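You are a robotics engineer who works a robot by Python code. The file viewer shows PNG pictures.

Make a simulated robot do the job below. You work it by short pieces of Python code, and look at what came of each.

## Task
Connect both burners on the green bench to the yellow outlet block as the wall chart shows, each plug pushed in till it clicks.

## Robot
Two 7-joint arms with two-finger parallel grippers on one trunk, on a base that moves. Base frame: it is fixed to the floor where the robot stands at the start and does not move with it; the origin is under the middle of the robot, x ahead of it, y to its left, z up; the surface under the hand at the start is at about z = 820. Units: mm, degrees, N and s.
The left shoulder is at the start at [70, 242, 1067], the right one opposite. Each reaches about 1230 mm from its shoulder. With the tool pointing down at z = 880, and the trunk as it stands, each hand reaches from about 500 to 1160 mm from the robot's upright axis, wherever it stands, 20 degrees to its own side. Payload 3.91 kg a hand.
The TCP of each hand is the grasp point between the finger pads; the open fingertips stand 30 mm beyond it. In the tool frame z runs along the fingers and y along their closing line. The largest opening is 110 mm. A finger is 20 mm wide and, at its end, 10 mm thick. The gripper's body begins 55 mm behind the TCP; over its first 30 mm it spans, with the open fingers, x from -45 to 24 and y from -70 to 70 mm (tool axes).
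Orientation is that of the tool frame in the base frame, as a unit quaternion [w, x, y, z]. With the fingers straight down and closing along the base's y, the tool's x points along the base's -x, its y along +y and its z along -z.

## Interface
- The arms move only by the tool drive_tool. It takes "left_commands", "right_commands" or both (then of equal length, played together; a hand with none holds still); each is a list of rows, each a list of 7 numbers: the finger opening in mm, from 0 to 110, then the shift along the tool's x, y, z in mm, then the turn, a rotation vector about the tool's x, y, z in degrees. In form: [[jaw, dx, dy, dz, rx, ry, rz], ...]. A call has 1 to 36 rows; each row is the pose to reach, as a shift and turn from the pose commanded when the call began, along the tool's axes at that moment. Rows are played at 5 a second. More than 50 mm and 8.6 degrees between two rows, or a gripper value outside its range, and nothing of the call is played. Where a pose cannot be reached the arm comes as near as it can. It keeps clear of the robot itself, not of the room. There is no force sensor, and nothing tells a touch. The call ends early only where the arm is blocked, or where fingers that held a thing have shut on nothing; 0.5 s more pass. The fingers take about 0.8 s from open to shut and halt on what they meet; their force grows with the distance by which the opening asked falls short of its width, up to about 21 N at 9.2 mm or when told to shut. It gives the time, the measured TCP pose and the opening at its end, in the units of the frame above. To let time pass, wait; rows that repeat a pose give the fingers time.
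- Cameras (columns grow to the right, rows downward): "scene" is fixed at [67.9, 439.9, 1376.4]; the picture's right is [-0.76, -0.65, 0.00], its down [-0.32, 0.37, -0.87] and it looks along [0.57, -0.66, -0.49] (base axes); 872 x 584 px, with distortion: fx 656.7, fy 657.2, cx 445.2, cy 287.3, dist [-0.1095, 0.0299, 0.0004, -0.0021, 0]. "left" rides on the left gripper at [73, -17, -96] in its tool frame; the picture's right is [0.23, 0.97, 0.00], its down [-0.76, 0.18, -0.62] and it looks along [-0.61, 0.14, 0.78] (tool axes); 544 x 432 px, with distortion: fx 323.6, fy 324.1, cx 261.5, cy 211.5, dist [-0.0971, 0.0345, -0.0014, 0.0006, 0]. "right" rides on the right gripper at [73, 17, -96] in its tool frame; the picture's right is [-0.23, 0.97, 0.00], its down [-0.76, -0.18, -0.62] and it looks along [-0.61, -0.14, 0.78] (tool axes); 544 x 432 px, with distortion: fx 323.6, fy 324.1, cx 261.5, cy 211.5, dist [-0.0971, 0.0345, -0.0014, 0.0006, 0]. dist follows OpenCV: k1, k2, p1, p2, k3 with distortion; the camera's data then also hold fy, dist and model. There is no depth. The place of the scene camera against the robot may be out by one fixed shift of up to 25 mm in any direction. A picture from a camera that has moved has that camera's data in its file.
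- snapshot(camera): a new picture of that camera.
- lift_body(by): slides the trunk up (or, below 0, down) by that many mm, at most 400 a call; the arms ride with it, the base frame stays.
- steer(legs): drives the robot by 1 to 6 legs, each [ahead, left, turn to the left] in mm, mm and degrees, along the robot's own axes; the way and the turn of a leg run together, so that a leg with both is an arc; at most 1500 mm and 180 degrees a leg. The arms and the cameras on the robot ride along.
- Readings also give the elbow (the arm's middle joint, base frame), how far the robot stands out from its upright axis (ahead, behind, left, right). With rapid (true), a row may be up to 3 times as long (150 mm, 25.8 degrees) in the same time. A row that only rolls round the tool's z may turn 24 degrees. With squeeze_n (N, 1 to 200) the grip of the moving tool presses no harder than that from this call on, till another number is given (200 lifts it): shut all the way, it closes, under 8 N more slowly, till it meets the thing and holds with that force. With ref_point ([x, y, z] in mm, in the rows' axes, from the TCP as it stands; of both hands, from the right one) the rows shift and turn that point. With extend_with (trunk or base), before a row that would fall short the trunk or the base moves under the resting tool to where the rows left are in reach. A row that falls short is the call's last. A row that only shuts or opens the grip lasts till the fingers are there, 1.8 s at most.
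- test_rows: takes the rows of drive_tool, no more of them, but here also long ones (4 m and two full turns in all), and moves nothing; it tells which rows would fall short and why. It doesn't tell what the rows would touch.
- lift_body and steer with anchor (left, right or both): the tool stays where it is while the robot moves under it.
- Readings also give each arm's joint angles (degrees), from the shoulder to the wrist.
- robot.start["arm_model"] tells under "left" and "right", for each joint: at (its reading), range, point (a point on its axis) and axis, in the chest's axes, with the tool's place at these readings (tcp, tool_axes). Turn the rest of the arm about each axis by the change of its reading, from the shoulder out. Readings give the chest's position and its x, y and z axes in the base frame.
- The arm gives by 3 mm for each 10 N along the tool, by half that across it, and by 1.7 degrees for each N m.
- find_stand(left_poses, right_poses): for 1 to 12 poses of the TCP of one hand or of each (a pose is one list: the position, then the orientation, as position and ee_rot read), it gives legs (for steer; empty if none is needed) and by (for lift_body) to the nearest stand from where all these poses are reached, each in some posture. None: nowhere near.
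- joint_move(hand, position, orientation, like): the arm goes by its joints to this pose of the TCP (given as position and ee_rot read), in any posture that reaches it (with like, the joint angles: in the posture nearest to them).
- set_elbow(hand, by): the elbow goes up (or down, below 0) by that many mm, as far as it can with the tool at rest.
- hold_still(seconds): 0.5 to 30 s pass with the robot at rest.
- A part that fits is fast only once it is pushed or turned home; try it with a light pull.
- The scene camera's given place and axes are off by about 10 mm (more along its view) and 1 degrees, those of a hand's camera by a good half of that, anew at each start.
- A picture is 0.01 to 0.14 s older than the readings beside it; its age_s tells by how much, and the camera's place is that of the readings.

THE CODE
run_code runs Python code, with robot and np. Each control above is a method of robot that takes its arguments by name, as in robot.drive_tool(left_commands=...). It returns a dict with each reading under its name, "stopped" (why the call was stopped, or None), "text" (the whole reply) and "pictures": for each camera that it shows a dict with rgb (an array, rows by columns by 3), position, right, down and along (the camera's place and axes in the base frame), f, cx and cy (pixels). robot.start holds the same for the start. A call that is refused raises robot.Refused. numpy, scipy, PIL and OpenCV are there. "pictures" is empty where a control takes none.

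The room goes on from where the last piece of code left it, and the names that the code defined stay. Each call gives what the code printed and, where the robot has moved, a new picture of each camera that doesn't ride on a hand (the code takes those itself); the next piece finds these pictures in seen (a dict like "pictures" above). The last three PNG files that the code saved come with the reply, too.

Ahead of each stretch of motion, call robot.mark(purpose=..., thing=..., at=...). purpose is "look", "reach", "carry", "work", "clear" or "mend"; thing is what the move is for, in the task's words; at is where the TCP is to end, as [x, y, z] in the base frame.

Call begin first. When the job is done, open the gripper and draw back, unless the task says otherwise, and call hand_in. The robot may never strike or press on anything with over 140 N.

Request:
begin()

```text
The code runs in /workdir/runs/start0.
clock: 0.0
left_position: [636.0, 89.0, 1184.3]
left_ee_rot: [-0.001, 0.0, 1.0, 0.001]
left_finger_gap: 110.1
left_joint angles: [99.0, 35.3, -64.6, 110.6, -71.2, 115.2, -98.8]
left_elbow: [523.4, 527.2, 1155.6]
right_position: [664.2, -531.8, 1126.5]
right_ee_rot: [0.0, 0.0, 1.0, 0.001]
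right_finger_gap: 110.1
right_joint angles: [-15.8, 121.1, 22.1, 103.9, 119.6, -86.0, 23.3]
right_elbow: [183.3, -695.8, 1339.2]
trunk travel left (down, up): [-512.0, 428.0]
robot x, y, heading: [1.0, 1.8, -0.1]
stands out: [717.0, 270.0, 617.0, 798.0]
chest position: [9.2, -2.8, 1065.9]
chest axes: [[1.0, 0.0, -0.0082], [0.0, 1.0, 0.0023], [0.0082, -0.0023, 1.0]]
at 0 s; pictures: scene
```

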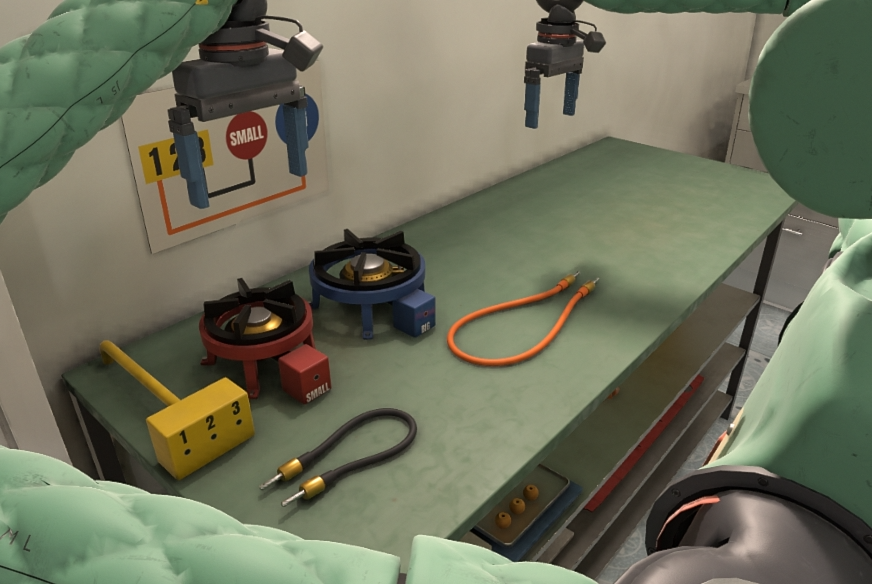

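```python
import cv2, json
from PIL import Image
print({k:(v if k not in('pictures','text') else None) for k,v in robot.start.items()})
P={}
for c in ['scene','left','right']:
    r=robot.snapshot(camera=c)
    p=r['pictures'][c]
    P[c]=p
    print(c,{k:v for k,v in p.items() if k!='rgb'})
    im=Image.fromarray(p['rgb'])
    im.resize((im.width*2,im.height*2),Image.LANCZOS).save(f'{c}0.png')
print(r['text'])
```

```text
{'stopped': None, 'text': None, 'clock': 0.0, 'left_position': [636.0, 89.0, 1184.3], 'left_ee_rot': [-0.001, 0.0, 1.0, 0.001], 'left_finger_gap': 110.1, 'left_joint angles': [99.0, 35.3, -64.6, 110.6, -71.2, 115.2, -98.8], 'left_elbow': [523.4, 527.2, 1155.6], 'right_position': [664.2, -531.8, 1126.5], 'right_ee_rot': [0.0, 0.0, 1.0, 0.001], 'right_finger_gap': 110.1, 'right_joint angles': [-15.8, 121.1, 22.1, 103.9, 119.6, -86.0, 23.3], 'right_elbow': [183.3, -695.8, 1339.2], 'trunk travel left (down, up)': [-512.0, 428.0], 'robot x, y, heading': [1.0, 1.8, -0.1], 'stands out': [717.0, 270.0, 617.0, 798.0], 'chest position': [9.2, -2.8, 1065.9], 'chest axes': [[1.0, 0.0, -0.0082], [0.0, 1.0, 0.0023], [0.0082, -0.0023, 1.0]], 'pictures': None, 'arm_model': {'left': {'at': [99.04, 35.31, -64.65, 110.65, -71.19, 115.17, -98.78], 'range': [[-66.0, 170.0], [-23.0, 147.0], [-147.0, 147.0], [2.0, 144.0], [-164.0, 164.0], [-115.0, 115.0], [-172.0, 172.0]], 'point': [[61.2, 158.4, 0.9], [61.2, 245.0, 0.7], [191.8, 338.8, 22.3], [512.9, 530.4, 91.8], [567.8, 398.3, 171.9], [612.6, 95.2, 318.1], [613.5, 95.0, 263.1]], 'axis': [[0.0, -1.0, 0.0023], [-0.1653, 0.0023, 0.9862], [-0.8048, -0.5784, -0.1336], [0.3935, -0.3514, -0.8495], [-0.132, 0.8929, -0.4305], [0.9881, 0.1532, 0.0148], [-0.0155, 0.0034, 0.9999]], 'slides': [False, False, False, False, False, False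, False], 'tcp': [615.6, 94.5, 128.1], 'tool_axes': [[-0.9999, -0.0006, -0.0155], [-0.0005, 1.0, -0.0035], [0.0155, -0.0034, -0.9999]]}, 'right': {'at': [-15.84, 121.09, 22.14, 103.93, 119.56, -85.99, 23.29], 'range': [[-66.0, 170.0], [-23.0, 147.0], [-147.0, 147.0], [2.0, 144.0], [-164.0, 164.0], [-115.0, 115.0], [-172.0, 172.0]], 'point': [[61.2, -153.4, 1.6], [61.2, -240.0, 1.8], [83.4, -378.8, 82.9], [171.5, -695.3, 274.6], [331.7, -661.3, 284.1], [642.9, -527.3, 264.8], [643.8, -527.5, 209.8]], 'axis': [[0.0, -1.0, 0.0023], [-0.9643, 0.0006, 0.2649], [0.1368, -0.8552, 0.4999], [-0.1532, 0.4803, 0.8636], [0.917, 0.3948, -0.0569], [0.396, -0.9182, 0.0096], [0.0157, -0.0037, -0.9999]], 'slides': [False, False, False, False, False, False, False], 'tcp': [645.9, -528.0, 74.8], 'tool_axes': [[-0.9999, -0.0007, -0.0157], [-0.0007, 1.0, -0.0037], [0.0157, -0.0037, -0.9999]]}}}
scene {'position': array([  67.9,  439.9, 1376.4]), 'right': array([-0.7599, -0.6501,  0.    ]), 'down': array([-0.3169,  0.3704, -0.8732]), 'along': array([ 0.5676, -0.6635, -0.4874]), 'f': 656.7, 'cx': 445.2, 'cy': 287.3, 'fy': 657.2, 'dist': array([-0.1095,  0.0299,  0.0004, -0.0021,  0.    ]), 'model': 'radial', 'age_s': 0.03}
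left {'position': array([ 563.2,   70.7, 1280.6]), 'right': array([-0.226 ,  0.9741,  0.    ]), 'down': array([0.7625, 0.1769, 0.6224]), 'along': array([ 0.6062,  0.1407, -0.7827]), 'f': 323.6, 'cx': 261.5, 'cy': 211.5, 'fy': 324.1, 'dist': array([-0.0971,  0.0345, -0.0014,  0.0006,  0.    ]), 'model': 'radial', 'age_s': 0.03}
right {'position': array([ 591.2, -518.1, 1222.8]), 'right': array([2.271e-01, 9.739e-01, 2.000e-04]), 'down': array([ 0.763 , -0.1781,  0.6214]), 'along': array([ 0.6051, -0.141 , -0.7836]), 'f': 323.6, 'cx': 261.5, 'cy': 211.5, 'fy': 324.1, 'dist': array([-0.0971,  0.0345, -0.0014,  0.0006,  0.    ]), 'model': 'radial', 'age_s': 0.033}
taken
at 0 s; pictures: scene0.png, left0.png, right0.png
```

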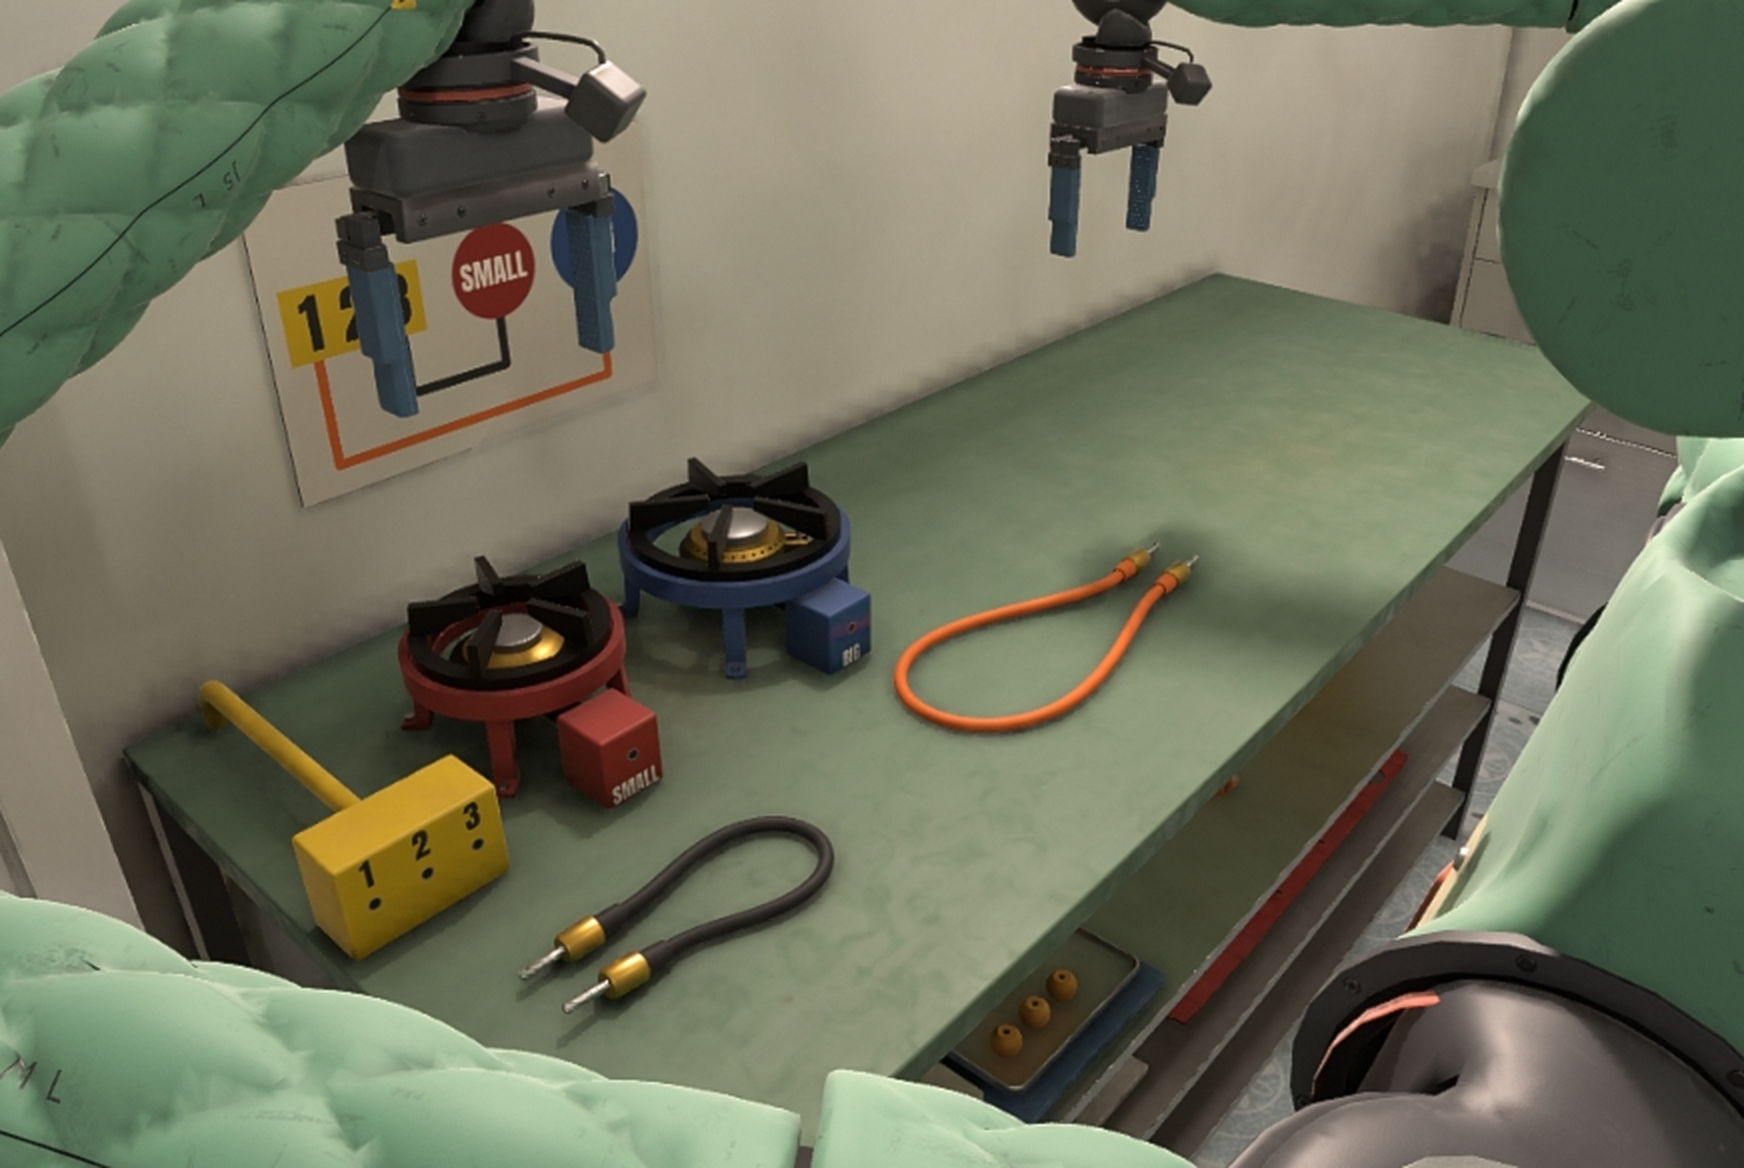

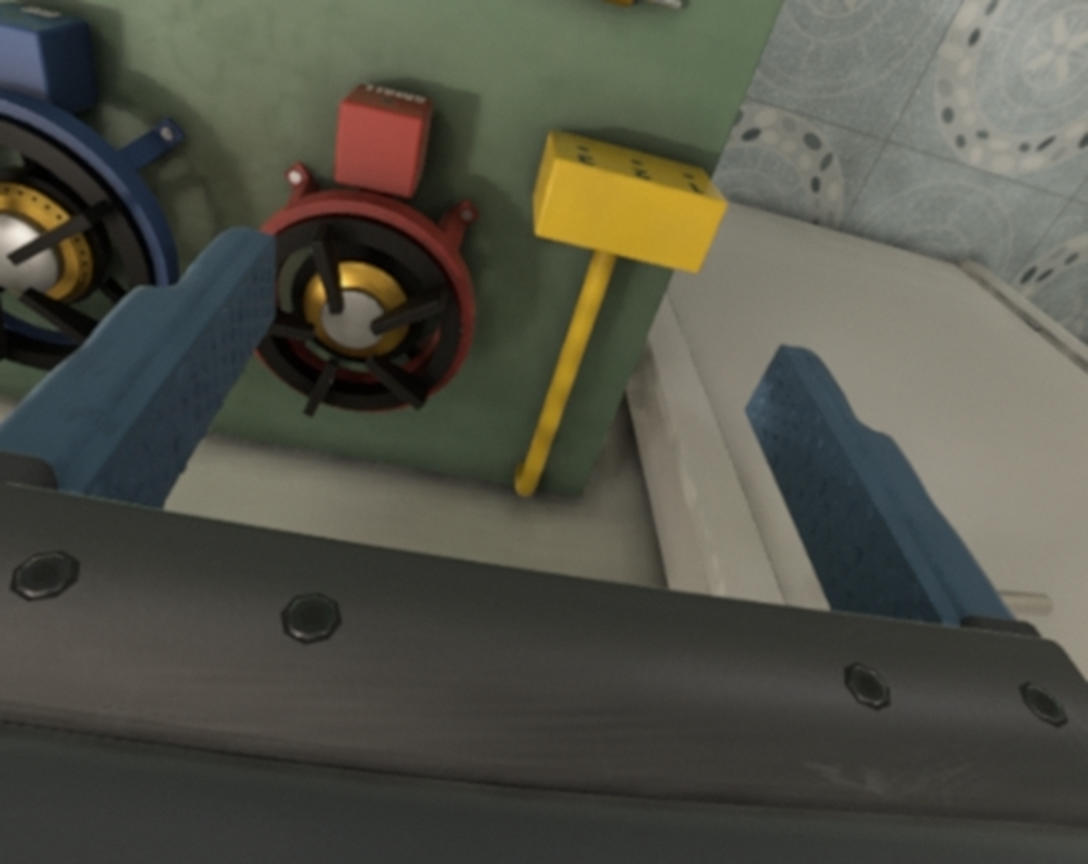

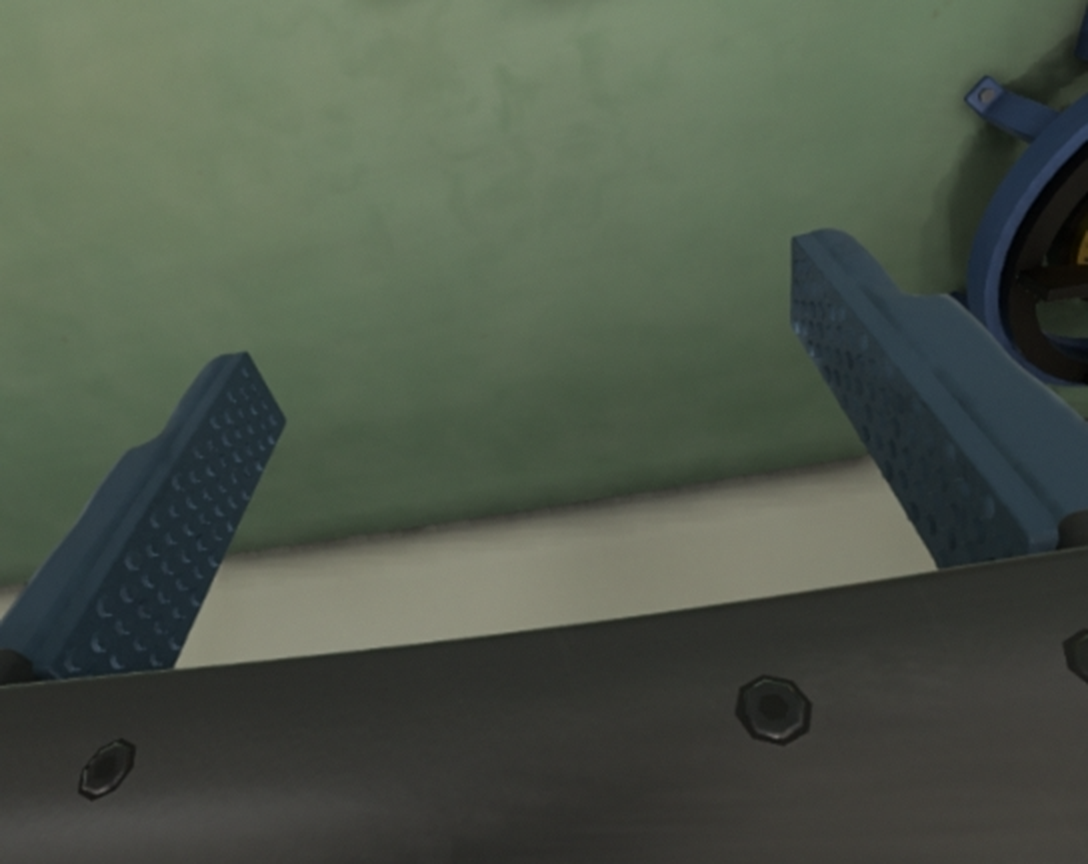

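```python
from scipy.spatial.transform import Rotation as Rot
def K(p): return np.array([[p['f'],0,p['cx']],[0,p.get('fy',p['f']),p['cy']],[0,0,1.]])
def Rc(p):
    M=np.array([p['right'],p['down'],p['along']],float)
    U,_,Vt=np.linalg.svd(M); return U@Vt
def ray(p,uv):
    n=cv2.undistortPointsIter(np.array([[uv]],float),K(p),np.array(p['dist'],float),None,None,(cv2.TERM_CRITERIA_COUNT|cv2.TERM_CRITERIA_EPS,50,1e-9))[0,0]
    d=Rc(p).T@np.array([n[0],n[1],1.]); return np.array(p['position'],float),d/np.linalg.norm(d)
def onz(p,uv,z):
    o,d=ray(p,uv); return o+d*(z-o[2])/d[2]
def proj(p,X):
    X=np.atleast_2d(np.array(X,float)); Xc=(X-p['position'])@Rc(p).T
    return cv2.projectPoints(Xc,np.zeros(3),np.zeros(3),K(p),np.array(p['dist'],float))[0][:,0]
def tri(obs):
    A=np.zeros((3,3));b=np.zeros(3)
    rs=[ray(p,uv) for p,uv in obs]
    for o,d in rs:
        M=np.eye(3)-np.outer(d,d);A+=M;b+=M@o
    X=np.linalg.solve(A,b)
    return X,[round(float(np.linalg.norm(np.cross(X-o,d))),1) for o,d in rs]
from PIL import ImageDraw
def crop(p,box,s,name,grid=10,pts=None):
    im=Image.fromarray(p['rgb']).crop(box); im=im.resize((im.width*s,im.height*s),Image.BICUBIC)
    d=ImageDraw.Draw(im)
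    if grid:
        for u in range(-(-box[0]//grid)*grid,box[2],grid):
            x=(u-box[0]+.5)*s; d.line([x,0,x,6],fill=(255,255,255)); 
            if u%(2*grid)==0: d.text((x-8,8),str(u),fill=(255,255,255))
        for v in range(-(-box[1]//grid)*grid,box[3],grid):
            y=(v-box[1]+.5)*s; d.line([0,y,6,y],fill=(255,255,255)); 
            if v%(2*grid)==0: d.text((8,y-5),str(v),fill=(255,255,255))
    if pts is not None:
        for u,v in pts:
            x=(u-box[0]+.5)*s;y=(v-box[1]+.5)*s
            d.line([x-4,y,x+4,y],fill=(0,255,255));d.line([x,y-4,x,y+4],fill=(0,255,255))
    im.save(name)
np.set_printoptions(precision=1,suppress=True)
S0=P['scene'];L0=P['left'];R0=P['right']
crop(S0,(130,330,430,530),5,'a.png')
crop(S0,(380,250,620,380),6,'b.png')
crop(S0,(110,70,340,260),5,'c.png')
```

```text
at 0 s; pictures: a.png, b.png, c.png
```

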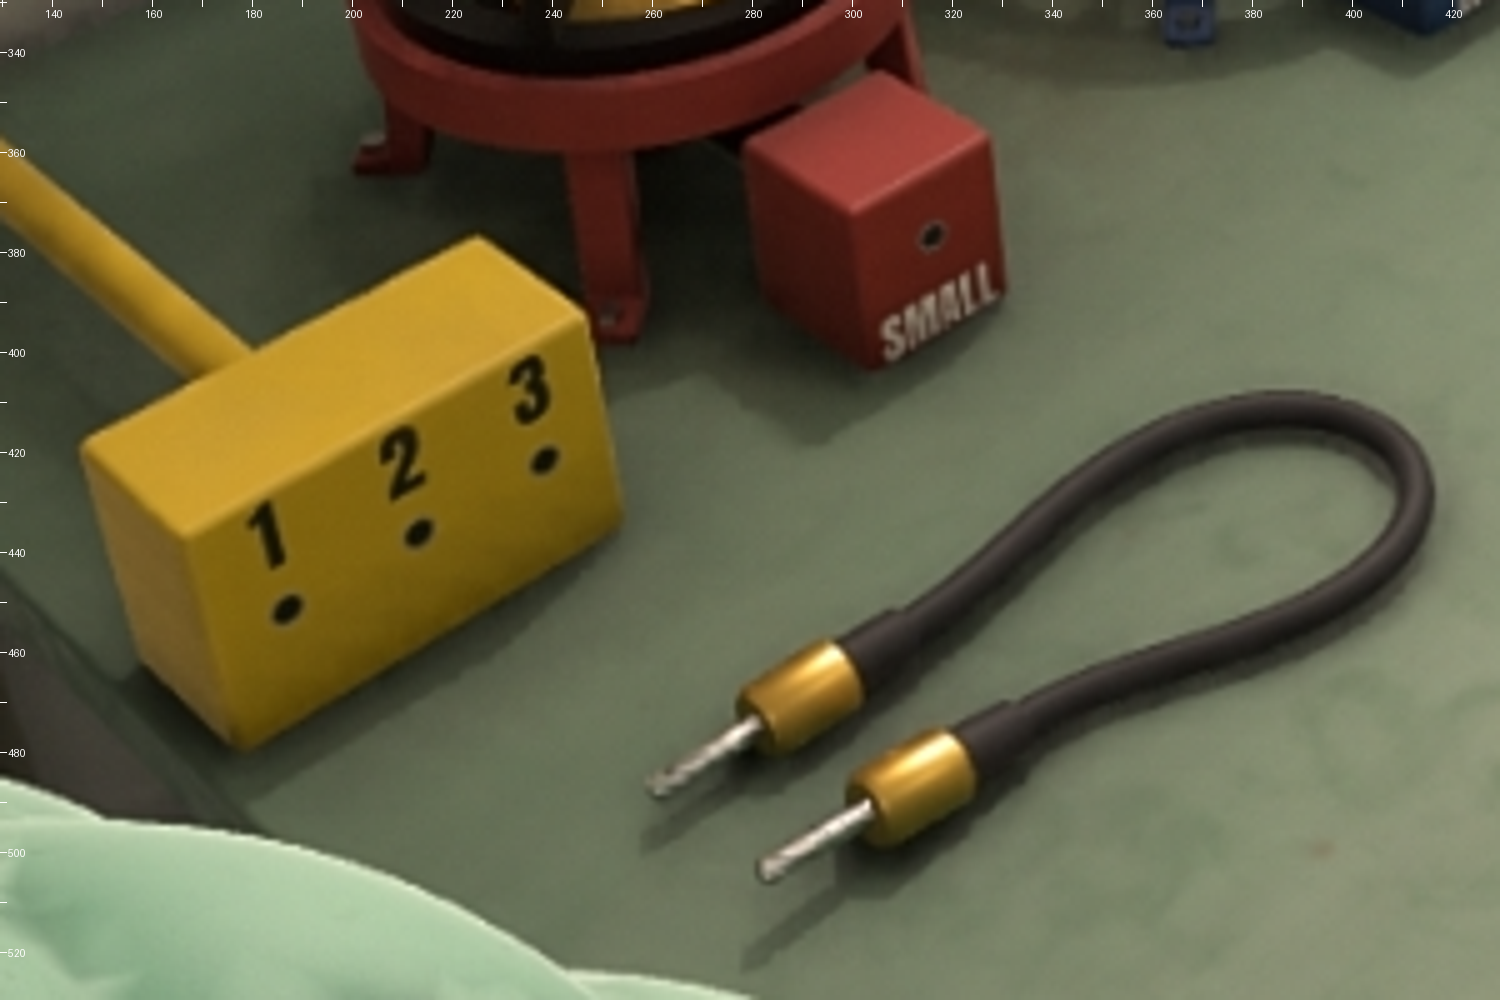

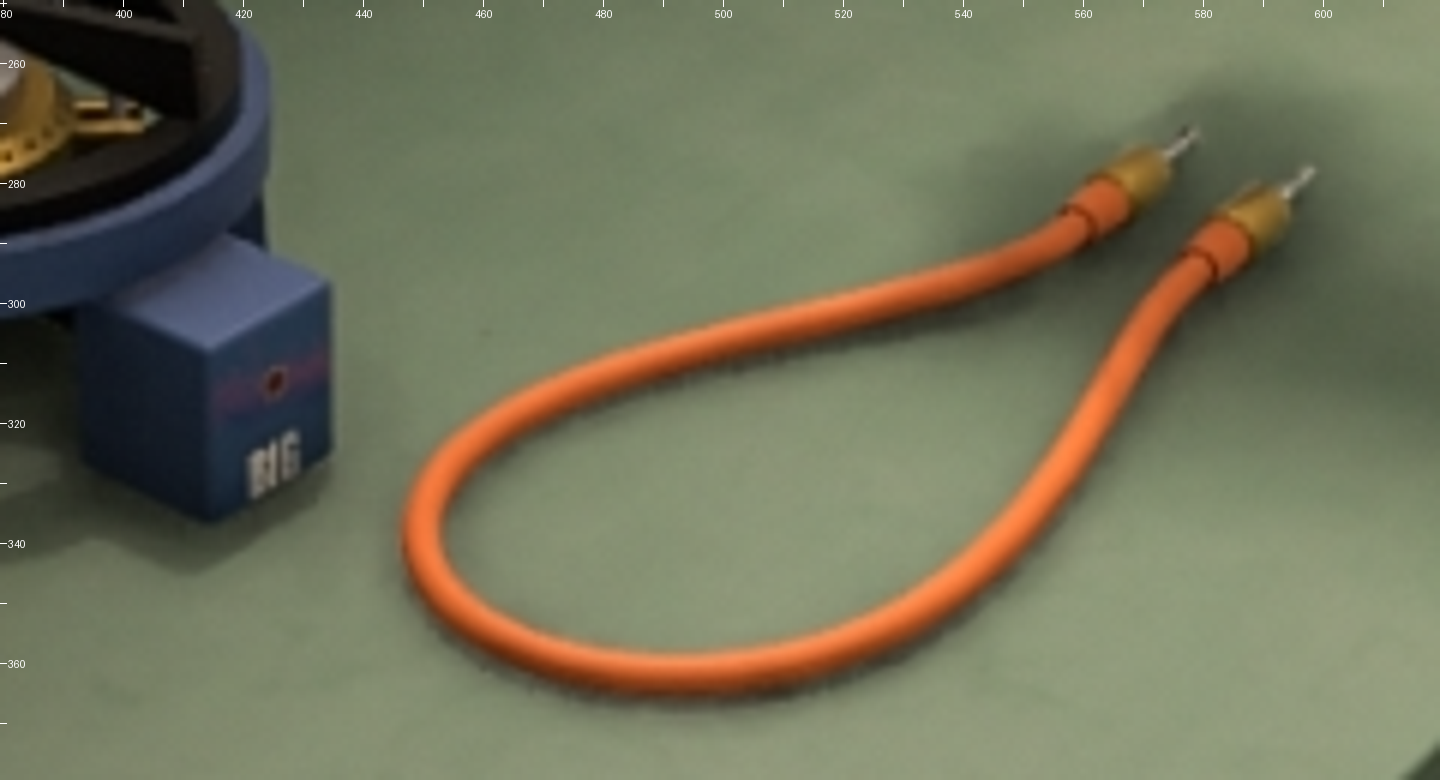

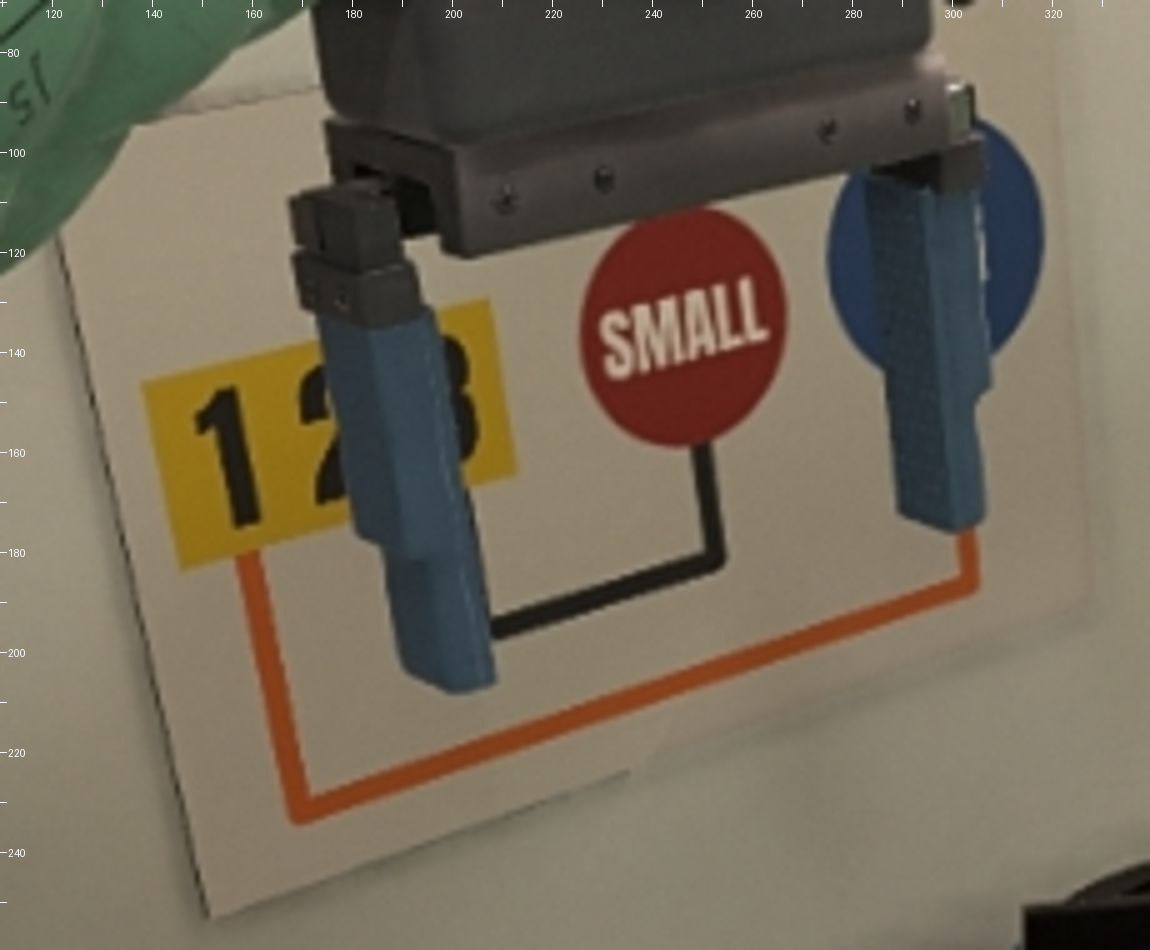

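```python
crop(L0,(130,0,400,150),5,'a.png')
crop(L0,(0,0,140,110),8,'b.png')
for n,uv,z in [('yb front-left bottom',(178,479.5),820),('yb front-right bottom',(253.5,434),820),('yb back-left bottom',(157,462),820),('red fl bottom',(303.5,403),820),('red fr bottom',(330.5,389),820),('blue fl',(414.5,336),820),('blue fr',(434.5,325),820),
 ('blkA sleeve',(289.5,469),832),('blkA tip',(259.5,487),832),('blkB sleeve',(311.5,487),832),('blkB tip',(281,504),832),('blk apex',(408,418),826),
 ('orA sleeve',(569,279),832),('orA tip',(578.5,271),832),('orB sleeve',(589,285.5),832),('orB tip',(598,277.5),832),('or apex',(452,345),826),
 ('bench corner back left',(62,376),820),('bench back right',(610,136),820),('bench front',(470,517),820),('bench front',(795,200),820)]:
    print(n,onz(S0,uv,z))
```

```text
yb front-left bottom [654.  230.8 820. ]
yb front-right bottom [653.2 125.  820. ]
yb back-left bottom [699.  232.9 820. ]
red fl bottom [653.9  44.3 820. ]
red fr bottom [649.7   0.8 820. ]
blue fl [ 652.  -170.4  820. ]
blue fr [ 649.4 -213.9  820. ]
blkA sleeve [559.6 139.6 832. ]
blkA tip [562.5 179.5 832. ]
blkB sleeve [519.  140.8 832. ]
blkB tip [524.4 178.9 832. ]
blk apex [523.2 -19.7 826. ]
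orA sleeve [ 556.7 -464.6  832. ]
orA tip [ 559.4 -501.8  832. ]
orB sleeve [ 518.  -466.9  832. ]
orB tip [ 520.4 -503.   832. ]
or apex [ 586.8 -182.3  826. ]
bench corner back left [964.7 239.8 820. ]
bench back right [  947.1 -1356.9   820. ]
bench front [365.5  50.6 820. ]
bench front [  357.9 -1187.4   820. ]
at 0 s; pictures: a.png, b.png
```

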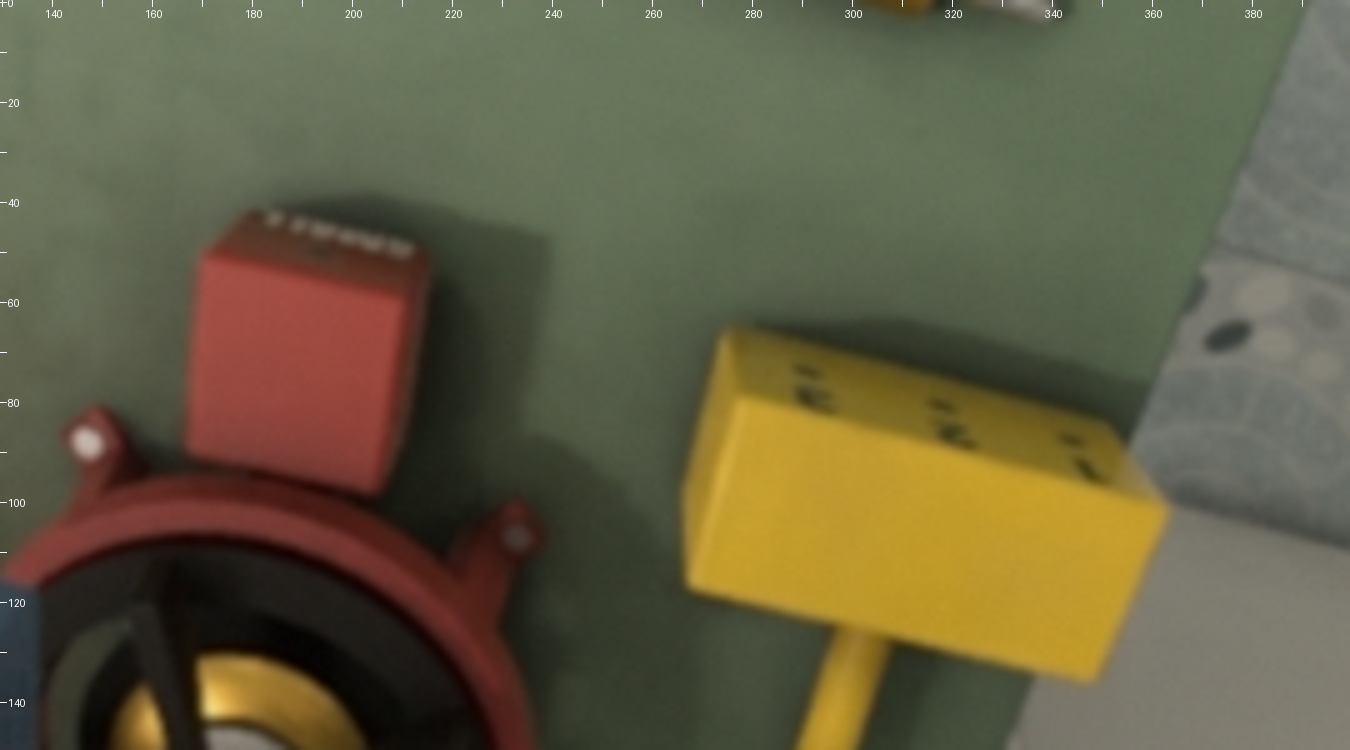

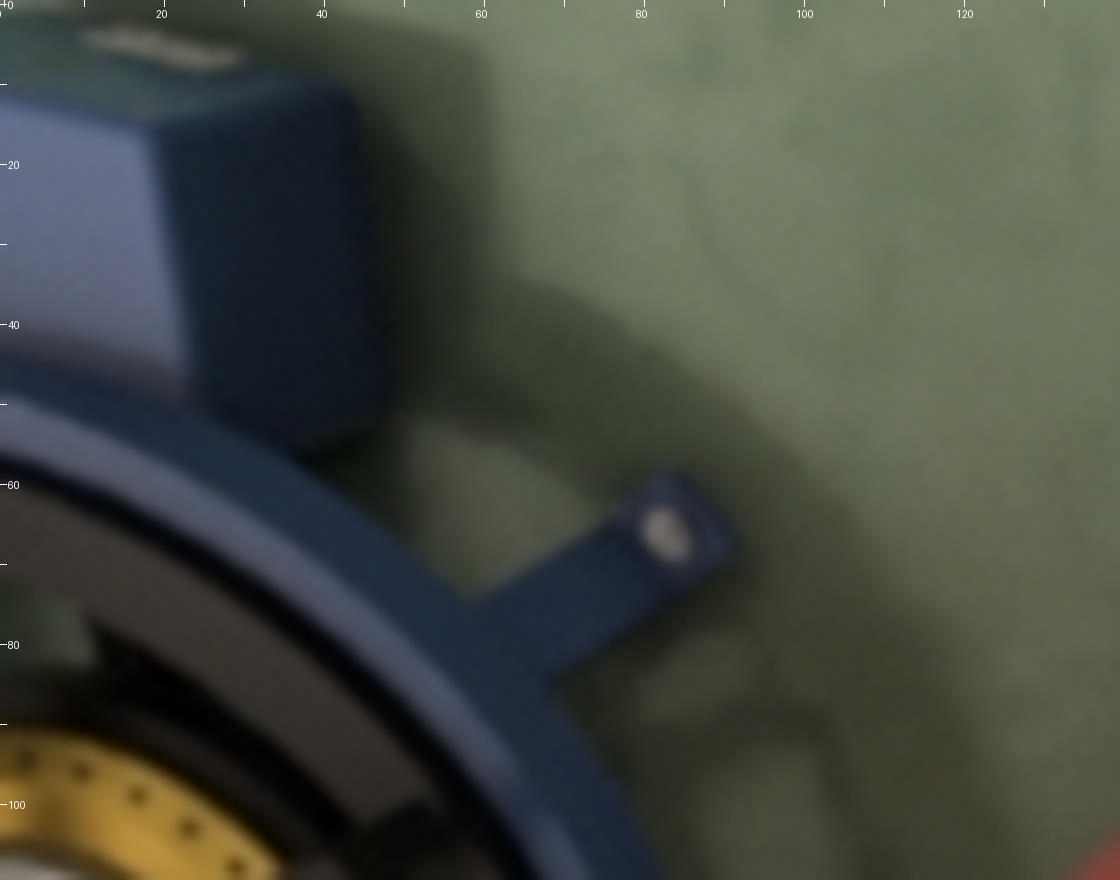

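```python
pairs={'y top FL':((167,436.5),(363,102)),'y top FR':((246.5,392.5),(277,79.5)),'y top BL':((145.5,418.5),(348.5,136)),'y top BR':((225,376.5),(267,116.5)),
'y bot FL':((178,479.5),(350.5,84)),'y bot FR':((253.5,434),(274.5,65)),
's1':((187,451.3),(343.8,87.5)),'s2':((213.2,436),(317.5,80.6)),'s3':((238.3,421.6),(291,73.8)),
'red hole':((315.8,376.6),(193,50)),'red top FL':((299.5,372),(210.5,59)),'red top FR':((327.5,356.5),(169.5,51)),'red top BL':((278,358),(205,98.5)),'red top BR':((306,343.5),(167,90)),
'blue top FL':((414,307.5),(18.5,16)),'blue bot FL':((414.5,336),(43.5,10.5)),'blue screw':((367,333.5),(83,66))}
for n,(a,b) in pairs.items():
    print(n,*tri([(S0,a),(L0,b)]))
print(onz(L0,(350.5,84),820),onz(L0,(274.5,65),820),onz(L0,(43.5,10.5),820))
# finger tips in scene
for y in (55,-55):
  for x in (10,-10):
    X=np.array([636+x,89+y,1154.3]); print(X,proj(S0,X),proj(L0,X))
for y in (55,-55):
  for x in (10,-10):
    X=np.array([664.2+x,-531.8+y,1096.5]); print(X,proj(S0,X),proj(R0,X))
```

```text
y top FL [671.  226.6 874.4] [4.1, 4.1]
y top FR [672.8 114.7 869.7] [1.7, 1.7]
y top BL [720.4 227.  873.3] [3.8, 3.8]
y top BR [722.2 113.9 869.7] [2.0, 2.0]
y bot FL [670.8 226.7 806. ] [2.0, 2.0]
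y bot FR [673.3 114.7 801.3] [0.5, 0.5]
s1 [669.4 208.1 839.3] [2.5, 2.5]
s2 [670.  171.3 838. ] [1.9, 1.9]
s3 [670.3 134.7 837. ] [1.6, 1.6]
red hole [671.8   5.6 833.1] [0.8, 0.8]
red top FL [672.2  31.1 854.8] [0.3, 0.3]
red top FR [674.6 -20.1 851.7] [0.9, 0.9]
red top BL [723.3  29.8 853. ] [0.9, 0.9]
red top BR [724.  -20.9 850.9] [0.1, 0.1]
blue top FL [ 672.7 -198.1  852.6] [4.2, 4.2]
blue bot FL [ 672.3 -197.1  800. ] [4.1, 4.1]
blue screw [ 734.9 -151.8  799.7] [3.4, 3.4]
[669.  223.7 820. ] [669.4 113.4 820. ] [ 666.1 -189.8  820. ]
[ 646.   144.  1154.3] [[193.  186.4]] [[367.5 206.4]]
[ 626.   144.  1154.3] [[203.8 191. ]] [[385.5 172.9]]
[ 646.    34.  1154.3] [[283.4 158.6]] [[140.9 162.7]]
[ 626.    34.  1154.3] [[294.9 162.3]] [[141.3 121.7]]
[ 674.2 -476.8 1096.5] [[525.8 115.6]] [[392.6 161.4]]
[ 654.2 -476.8 1096.5] [[535.8 117.7]] [[393.1 120.1]]
[ 674.2 -586.8 1096.5] [[560.4 104.2]] [[164.5 205.6]]
[ 654.2 -586.8 1096.5] [[570. 106.]] [[147.1 171.8]]
at 0 s; pictures: none, as the robot has not moved
```

```python
r=robot.snapshot(camera='left'); print(r.keys())
crop(L0,(90,90,170,190),9,'a.png')
crop(L0,(350,150,450,240),9,'b.png')
crop(S0,(505,60,605,140),10,'c.png')
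```

```text
dict_keys(['stopped', 'text', 'taken', 'pictures'])
at 0 s; pictures: a.png, b.png, c.png
```

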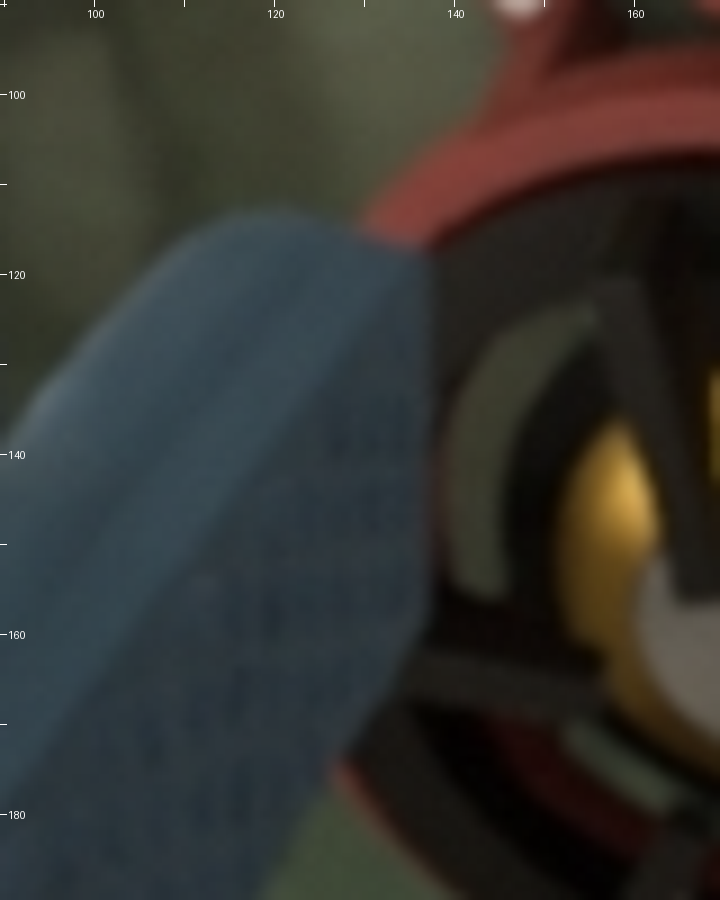

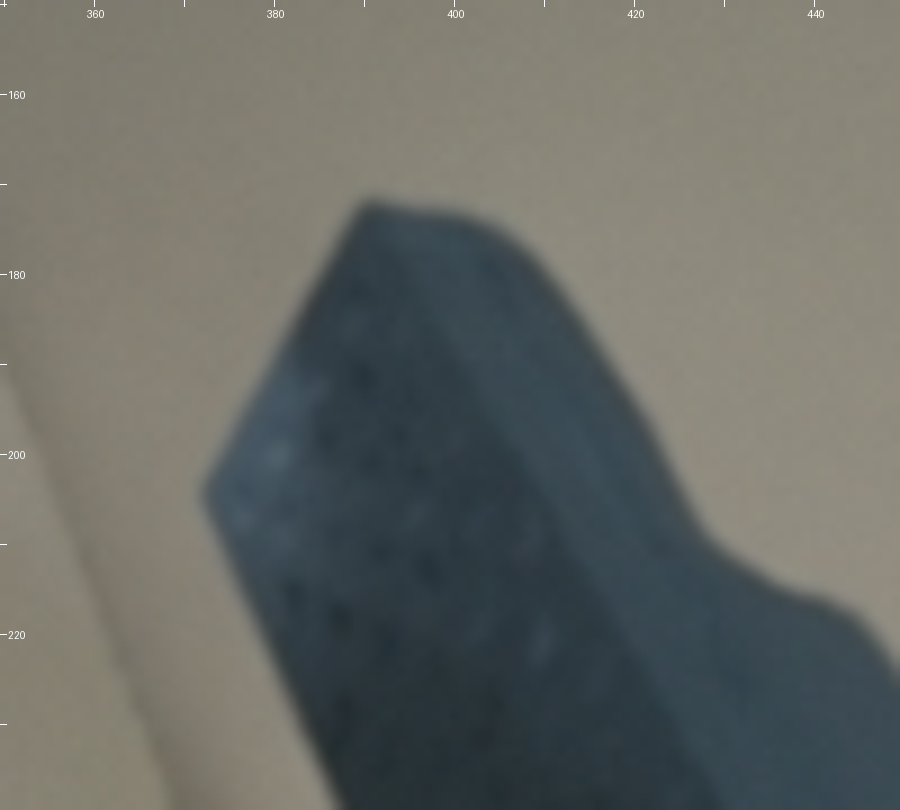

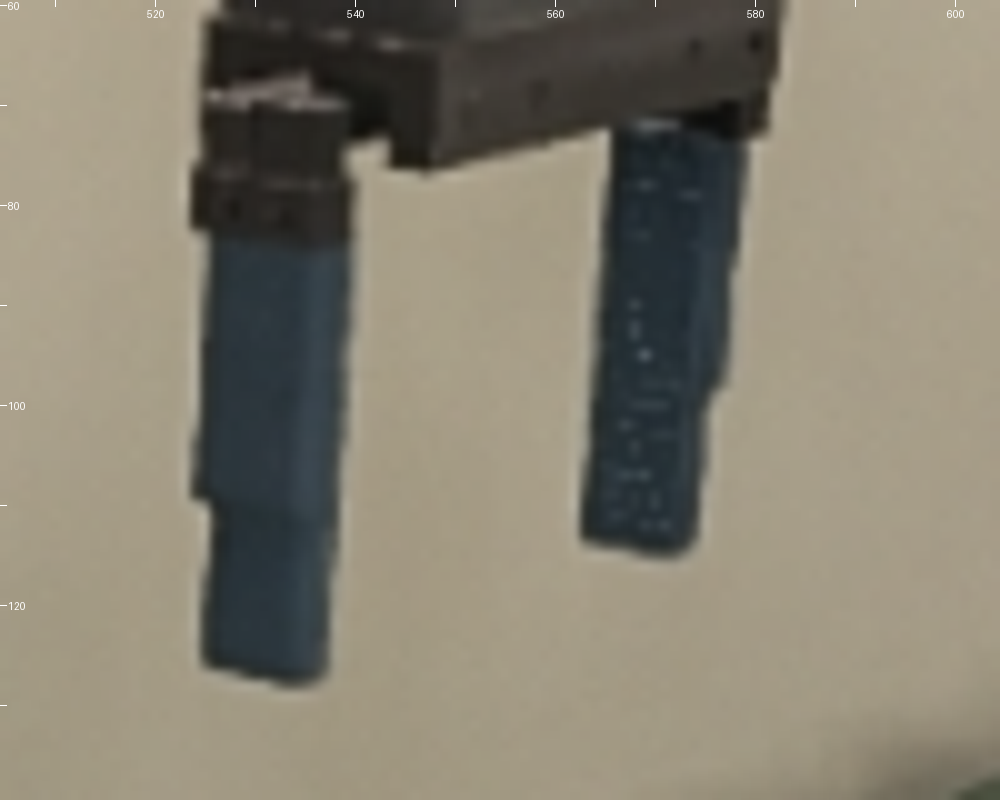

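```python
from scipy.optimize import least_squares
def q2R(q): return Rot.from_quat([q[1],q[2],q[3],q[0]]).as_matrix()
def R2q(R):
    q=Rot.from_matrix(R).as_quat(); return [q[3],q[0],q[1],q[2]]
last=robot.start
V={}   # name -> dict(cam,p,tool poses)
def addview(n,cam,p,rd):
    V[n]=dict(cam=cam,p=p,tool={h:(np.array(rd[h+'_position'],float),q2R(rd[h+'_ee_rot'])) for h in('left','right')},gap={h:rd[h+'_finger_gap'] for h in ('left','right')})
addview('S0','scene',S0,last);addview('L0','left',L0,last);addview('R0','right',R0,last)
OBS={}  # point -> {view:uv}
for n,(a,b) in pairs.items(): OBS[n]={'S0':a,'L0':b}
TOBS=[('L0','left',(10,55,30),(390,171.5)),('L0','left',(-10,55,30),(371.5,204.5)),('L0','left',(10,-55,30),(137.5,117.5)),('L0','left',(-10,-55,30),(137.3,157.5)),
('R0','right',(10,55,30),(395.5,118.5)),('R0','right',(-10,55,30),(395.3,160)),('R0','right',(10,-55,30),(123,175.5)),('R0','right',(-10,-55,30),(143,210)),
('S0','left',(10,55,30),(208.5,206)),('S0','left',(-10,-55,30),(289,172.5)),('S0','left',(10,-55,30),(299.8,176.3)),
('S0','right',(10,55,30),(537,127)),('S0','right',(-10,-55,30),(562.5,113.7)),('S0','right',(10,-55,30),(571.8,115.5))]
for v,h,x,uv in TOBS:
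    t,R=V[v]['tool'][h]; print(v,h,x,proj(V[v]['p'],t+R@np.array(x))[0],uv)
crop(R0,(90,150,170,240),9,'a.png')
crop(R0,(370,100,470,190),9,'b.png')
```

```text
L0 left (10, 55, 30) [385.7 173. ] (390, 171.5)
L0 left (-10, 55, 30) [367.7 206.4] (371.5, 204.5)
L0 left (10, -55, 30) [141.5 121.5] (137.5, 117.5)
L0 left (-10, -55, 30) [141.1 162.5] (137.3, 157.5)
R0 right (10, 55, 30) [393.3 120.2] (395.5, 118.5)
R0 right (-10, 55, 30) [392.8 161.5] (395.3, 160)
R0 right (10, -55, 30) [147.2 171.7] (123, 175.5)
R0 right (-10, -55, 30) [164.6 205.4] (143, 210)
S0 left (10, 55, 30) [203.8 190.9] (208.5, 206)
S0 left (-10, -55, 30) [283.4 158.8] (289, 172.5)
S0 left (10, -55, 30) [294.9 162.4] (299.8, 176.3)
S0 right (10, 55, 30) [535.8 117.7] (537, 127)
S0 right (-10, -55, 30) [560.4 104.2] (562.5, 113.7)
S0 right (10, -55, 30) [570.  106.1] (571.8, 115.5)
at 0 s; pictures: a.png, b.png
```

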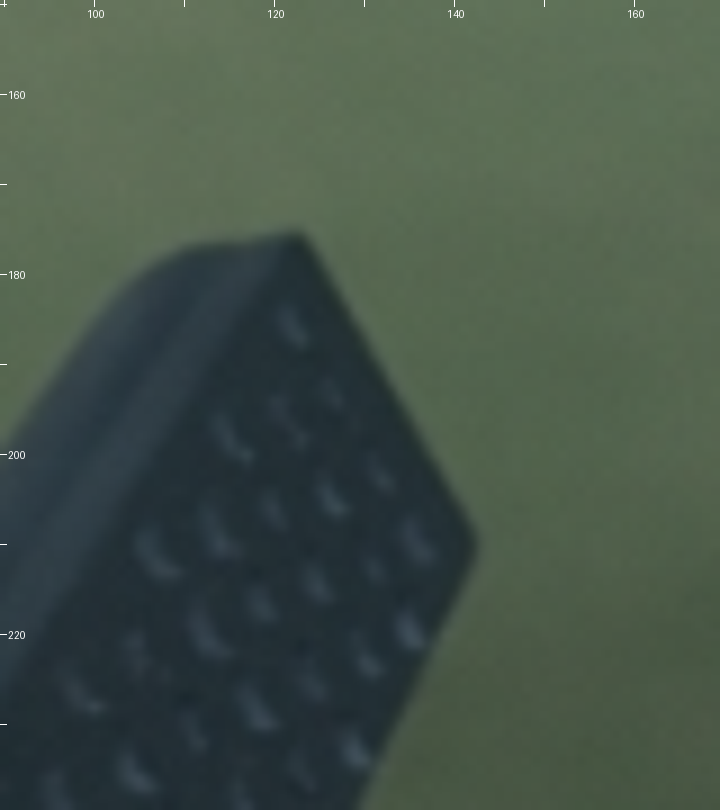

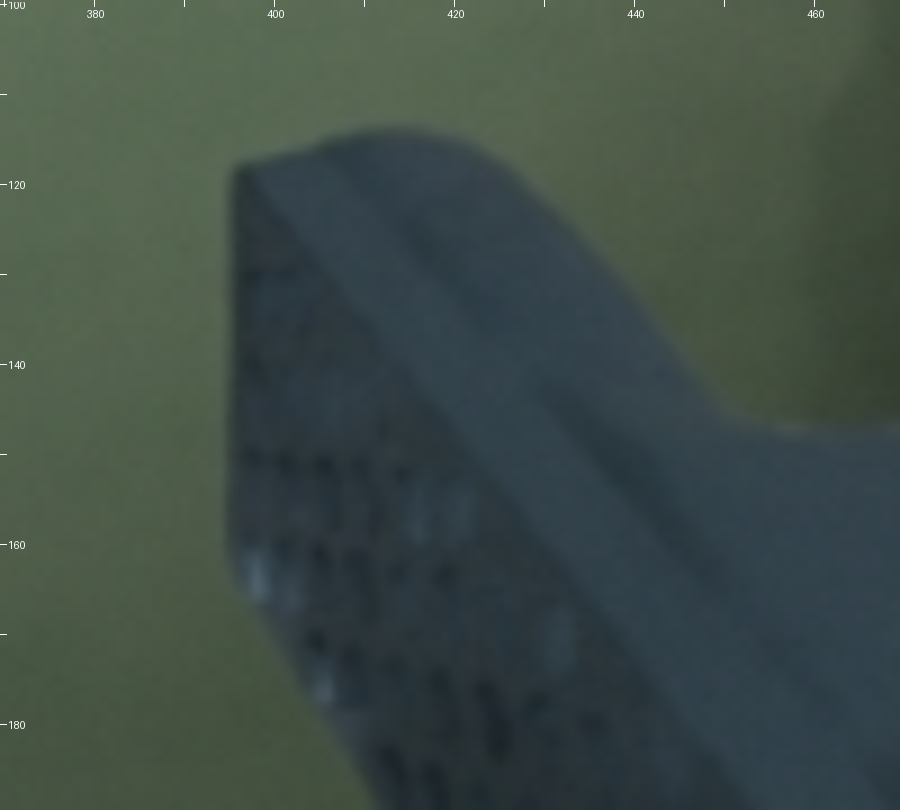

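```python
CAL={c:np.zeros(6) for c in('scene','left','right')}
PRI={'scene':np.array([18,18,25,1,1,1.]),'left':np.array([5,5,12,.6,.6,.6]),'right':np.array([5,5,12,.6,.6,.6])}
def fix(p,c):
    R=Rc(p); q=dict(p); q['position']=np.array(p['position'])+R.T@c[:3]
    R2=Rot.from_rotvec(np.radians(c[3:])).as_matrix().T@R
    q['right'],q['down'],q['along']=R2; return q
VN={}
def cv_(n): return fix(V[n]['p'],CAL[V[n]['cam']]+VN.get(n,np.zeros(6)))
def fproj(p,X):
    R=np.array([p['right'],p['down'],p['along']]); c=(np.atleast_2d(X)-p['position'])@R.T
    x=c[:,0]/c[:,2];y=c[:,1]/c[:,2];k1,k2,p1,p2,k3=p['dist'];r2=x*x+y*y;g=1+k1*r2+k2*r2*r2
    return np.c_[p['f']*(x*g+2*p1*x*y+p2*(r2+2*x*x))+p['cx'],p['fy']*(y*g+p1*(r2+2*y*y)+2*p2*x*y)+p['cy']]
W={}
SIG={}
def BA(verbose=True,vs=np.array([.4,.4,.4,.08,.08,.08]),extra=None):
    names=[n for n in OBS if len(OBS[n])>1]
    used=sorted({v for n in names for v in OBS[n]})
    X0=[tri([(cv_(v),uv) for v,uv in OBS[n].items()])[0] for n in names]
    cs=['scene','left','right']
    x0=np.r_[np.concatenate([CAL[c] for c in cs]),np.zeros(6*len(used)),np.ravel(X0)]
    def un(x):
        return {c:x[6*i:6*i+6] for i,c in enumerate(cs)},{v:x[18+6*i:24+6*i] for i,v in enumerate(used)},dict(zip(names,x[18+6*len(used):].reshape(-1,3)))
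    def f(x,det=None):
        C,N,X=un(x); res=[C[c]/PRI[c] for c in cs]+[N[v]/vs for v in used]
        for v in used:
            p=fix(V[v]['p'],C[V[v]['cam']]+N[v]); ns=[n for n in names if v in OBS[n]]
            e=fproj(p,np.array([X[n] for n in ns]))-np.array([OBS[n][v] for n in ns])
            res.append((e/np.array([SIG.get(n,1.0) for n in ns])[:,None]).ravel())
            if det is not None:
                for n,ee in zip(ns,e): det.setdefault(n,{})[v]=round(float(np.linalg.norm(ee)),1)
        pc={}
        for v,h,xx,uv in TOBS:
            if v not in pc: pc[v]=fix(V[v]['p'],C[V[v]['cam']])
            t,R=V[v]['tool'][h]; e=fproj(pc[v],t+R@np.array(xx))[0]-uv; res.append(e/1.2)
            if det is not None: det.setdefault('T',[]).append((v,round(float(np.linalg.norm(e)),1)))
        if extra: res.append(extra(X))
        return np.concatenate(res)
    s=least_squares(f,x0,loss='soft_l1',f_scale=2)
    C,N,X=un(s.x);CAL.update(C);VN.update(N);W.update(X)
    det={};f(s.x,det)
    sd=np.sqrt(np.diag(np.linalg.inv(s.jac.T@s.jac)));Cs,_,Xs=un(sd)
    for c in cs: print(c,np.round(C[c],2).tolist(),'+-',Cs[c])
    if verbose:
        for n in names: print(n,X[n],'+-',Xs[n],det[n])
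        print(det['T'])
for n in('s1','s2','s3','red hole','blue hole'): SIG[n]=.4
BA()
S=cv_('S0')
zb=(W['y bot FL'][2]+W['y bot FR'][2])/2
for n,uv in [('blkA sleeve',(289.5,469)),('blkA tip',(259.5,487)),('blkB sleeve',(311.5,487)),('blkB tip',(281,504)),('orA sleeve',(569,279)),('orA tip',(578.5,271)),('orB sleeve',(589,285.5)),('orB tip',(598,277.5))]:
    print(n,onz(S,uv,zb+10),onz(S,uv,830))
```

```text
scene [-6.38, -14.28, -2.97, 0.05, 0.17, -0.14] +- [7.7 5.9 8.3 0.4 0.5 0.4]
left [-0.25, -0.23, 4.72, -0.35, 0.05, -0.15] +- [1.1 1.3 0.7 0.5 0.4 0.3]
right [4.42, -3.03, 14.48, -0.12, 0.28, 0.11] +- [1.6 1.4 0.7 0.6 0.6 0.3]
y top FL [673.4 223.5 888.1] +- [3.3 2.8 5.4] {'L0': 0.8, 'S0': 0.7}
y top FR [673.4 114.5 887. ] +- [3.3 1.9 5.3] {'L0': 0.2, 'S0': 0.2}
y top BL [721.1 224.2 887.6] +- [3.8 3.  5.7] {'L0': 0.2, 'S0': 0.2}
y top BR [720.5 114.1 887.8] +- [3.9 2.1 5.6] {'L0': 0.0, 'S0': 0.0}
y bot FL [673.7 223.9 820.2] +- [3.9 3.  6.8] {'L0': 0.3, 'S0': 0.3}
y bot FR [674.6 114.4 818.7] +- [4.  2.3 6.7] {'L0': 0.3, 'S0': 0.3}
s1 [671.9 205.5 853.8] +- [3.4 2.6 5.8] {'L0': 0.0, 'S0': 0.0}
s2 [671.9 169.5 853.6] +- [3.4 2.2 5.8] {'L0': 0.1, 'S0': 0.1}
s3 [671.6 133.8 853.6] +- [3.4 2.  5.7] {'L0': 0.1, 'S0': 0.0}
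red hole [671.2   9.4 853.3] +- [3.5 2.1 5.6] {'L0': 0.1, 'S0': 0.1}
red top FL [671.5  34.  874.4] +- [3.5 2.1 5.6] {'L0': 0.2, 'S0': 0.2}
red top FR [673.2 -14.9 872.6] +- [3.7 2.5 5.7] {'L0': 0.1, 'S0': 0.1}
red top BL [720.   33.4 874.1] +- [4.2 2.2 5.9] {'L0': 0.3, 'S0': 0.4}
red top BR [719.7 -14.8 873.4] +- [4.3 2.7 6. ] {'L0': 0.4, 'S0': 0.5}
blue top FL [ 670.5 -185.7  874.2] +- [4.1 4.9 5.9] {'L0': 0.1, 'S0': 0.2}
blue bot FL [ 671.1 -186.1  821.8] +- [4.5 5.2 6.9] {'L0': 0.1, 'S0': 0.1}
blue screw [ 729.7 -140.6  824.1] +- [5.3 4.9 7.4] {'L0': 0.3, 'S0': 0.4}
[('L0', 0.9), ('L0', 0.8), ('L0', 1.1), ('L0', 1.6), ('R0', 2.1), ('R0', 2.6), ('R0', 1.2), ('R0', 1.4), ('S0', 0.8), ('S0', 1.0), ('S0', 0.2), ('S0', 1.0), ('S0', 0.4), ('S0', 0.1)]
blkA sleeve [580.5 128.9 829.5] [580.  129.2 830. ]
blkA tip [583.3 170.1 829.5] [582.9 170.3 830. ]
blkB sleeve [538.6 130.2 829.5] [538.2 130.5 830. ]
blkB tip [544.2 169.4 829.5] [543.8 169.7 830. ]
orA sleeve [ 578.2 -496.6  829.5] [ 577.8 -495.7  830. ]
orA tip [ 581.1 -535.3  829.5] [ 580.6 -534.4  830. ]
orB sleeve [ 538.3 -499.1  829.5] [ 537.9 -498.2  830. ]
orB tip [ 540.9 -536.6  829.5] [ 540.5 -535.7  830. ]
at 0 s; pictures: none, as the robot has not moved
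```

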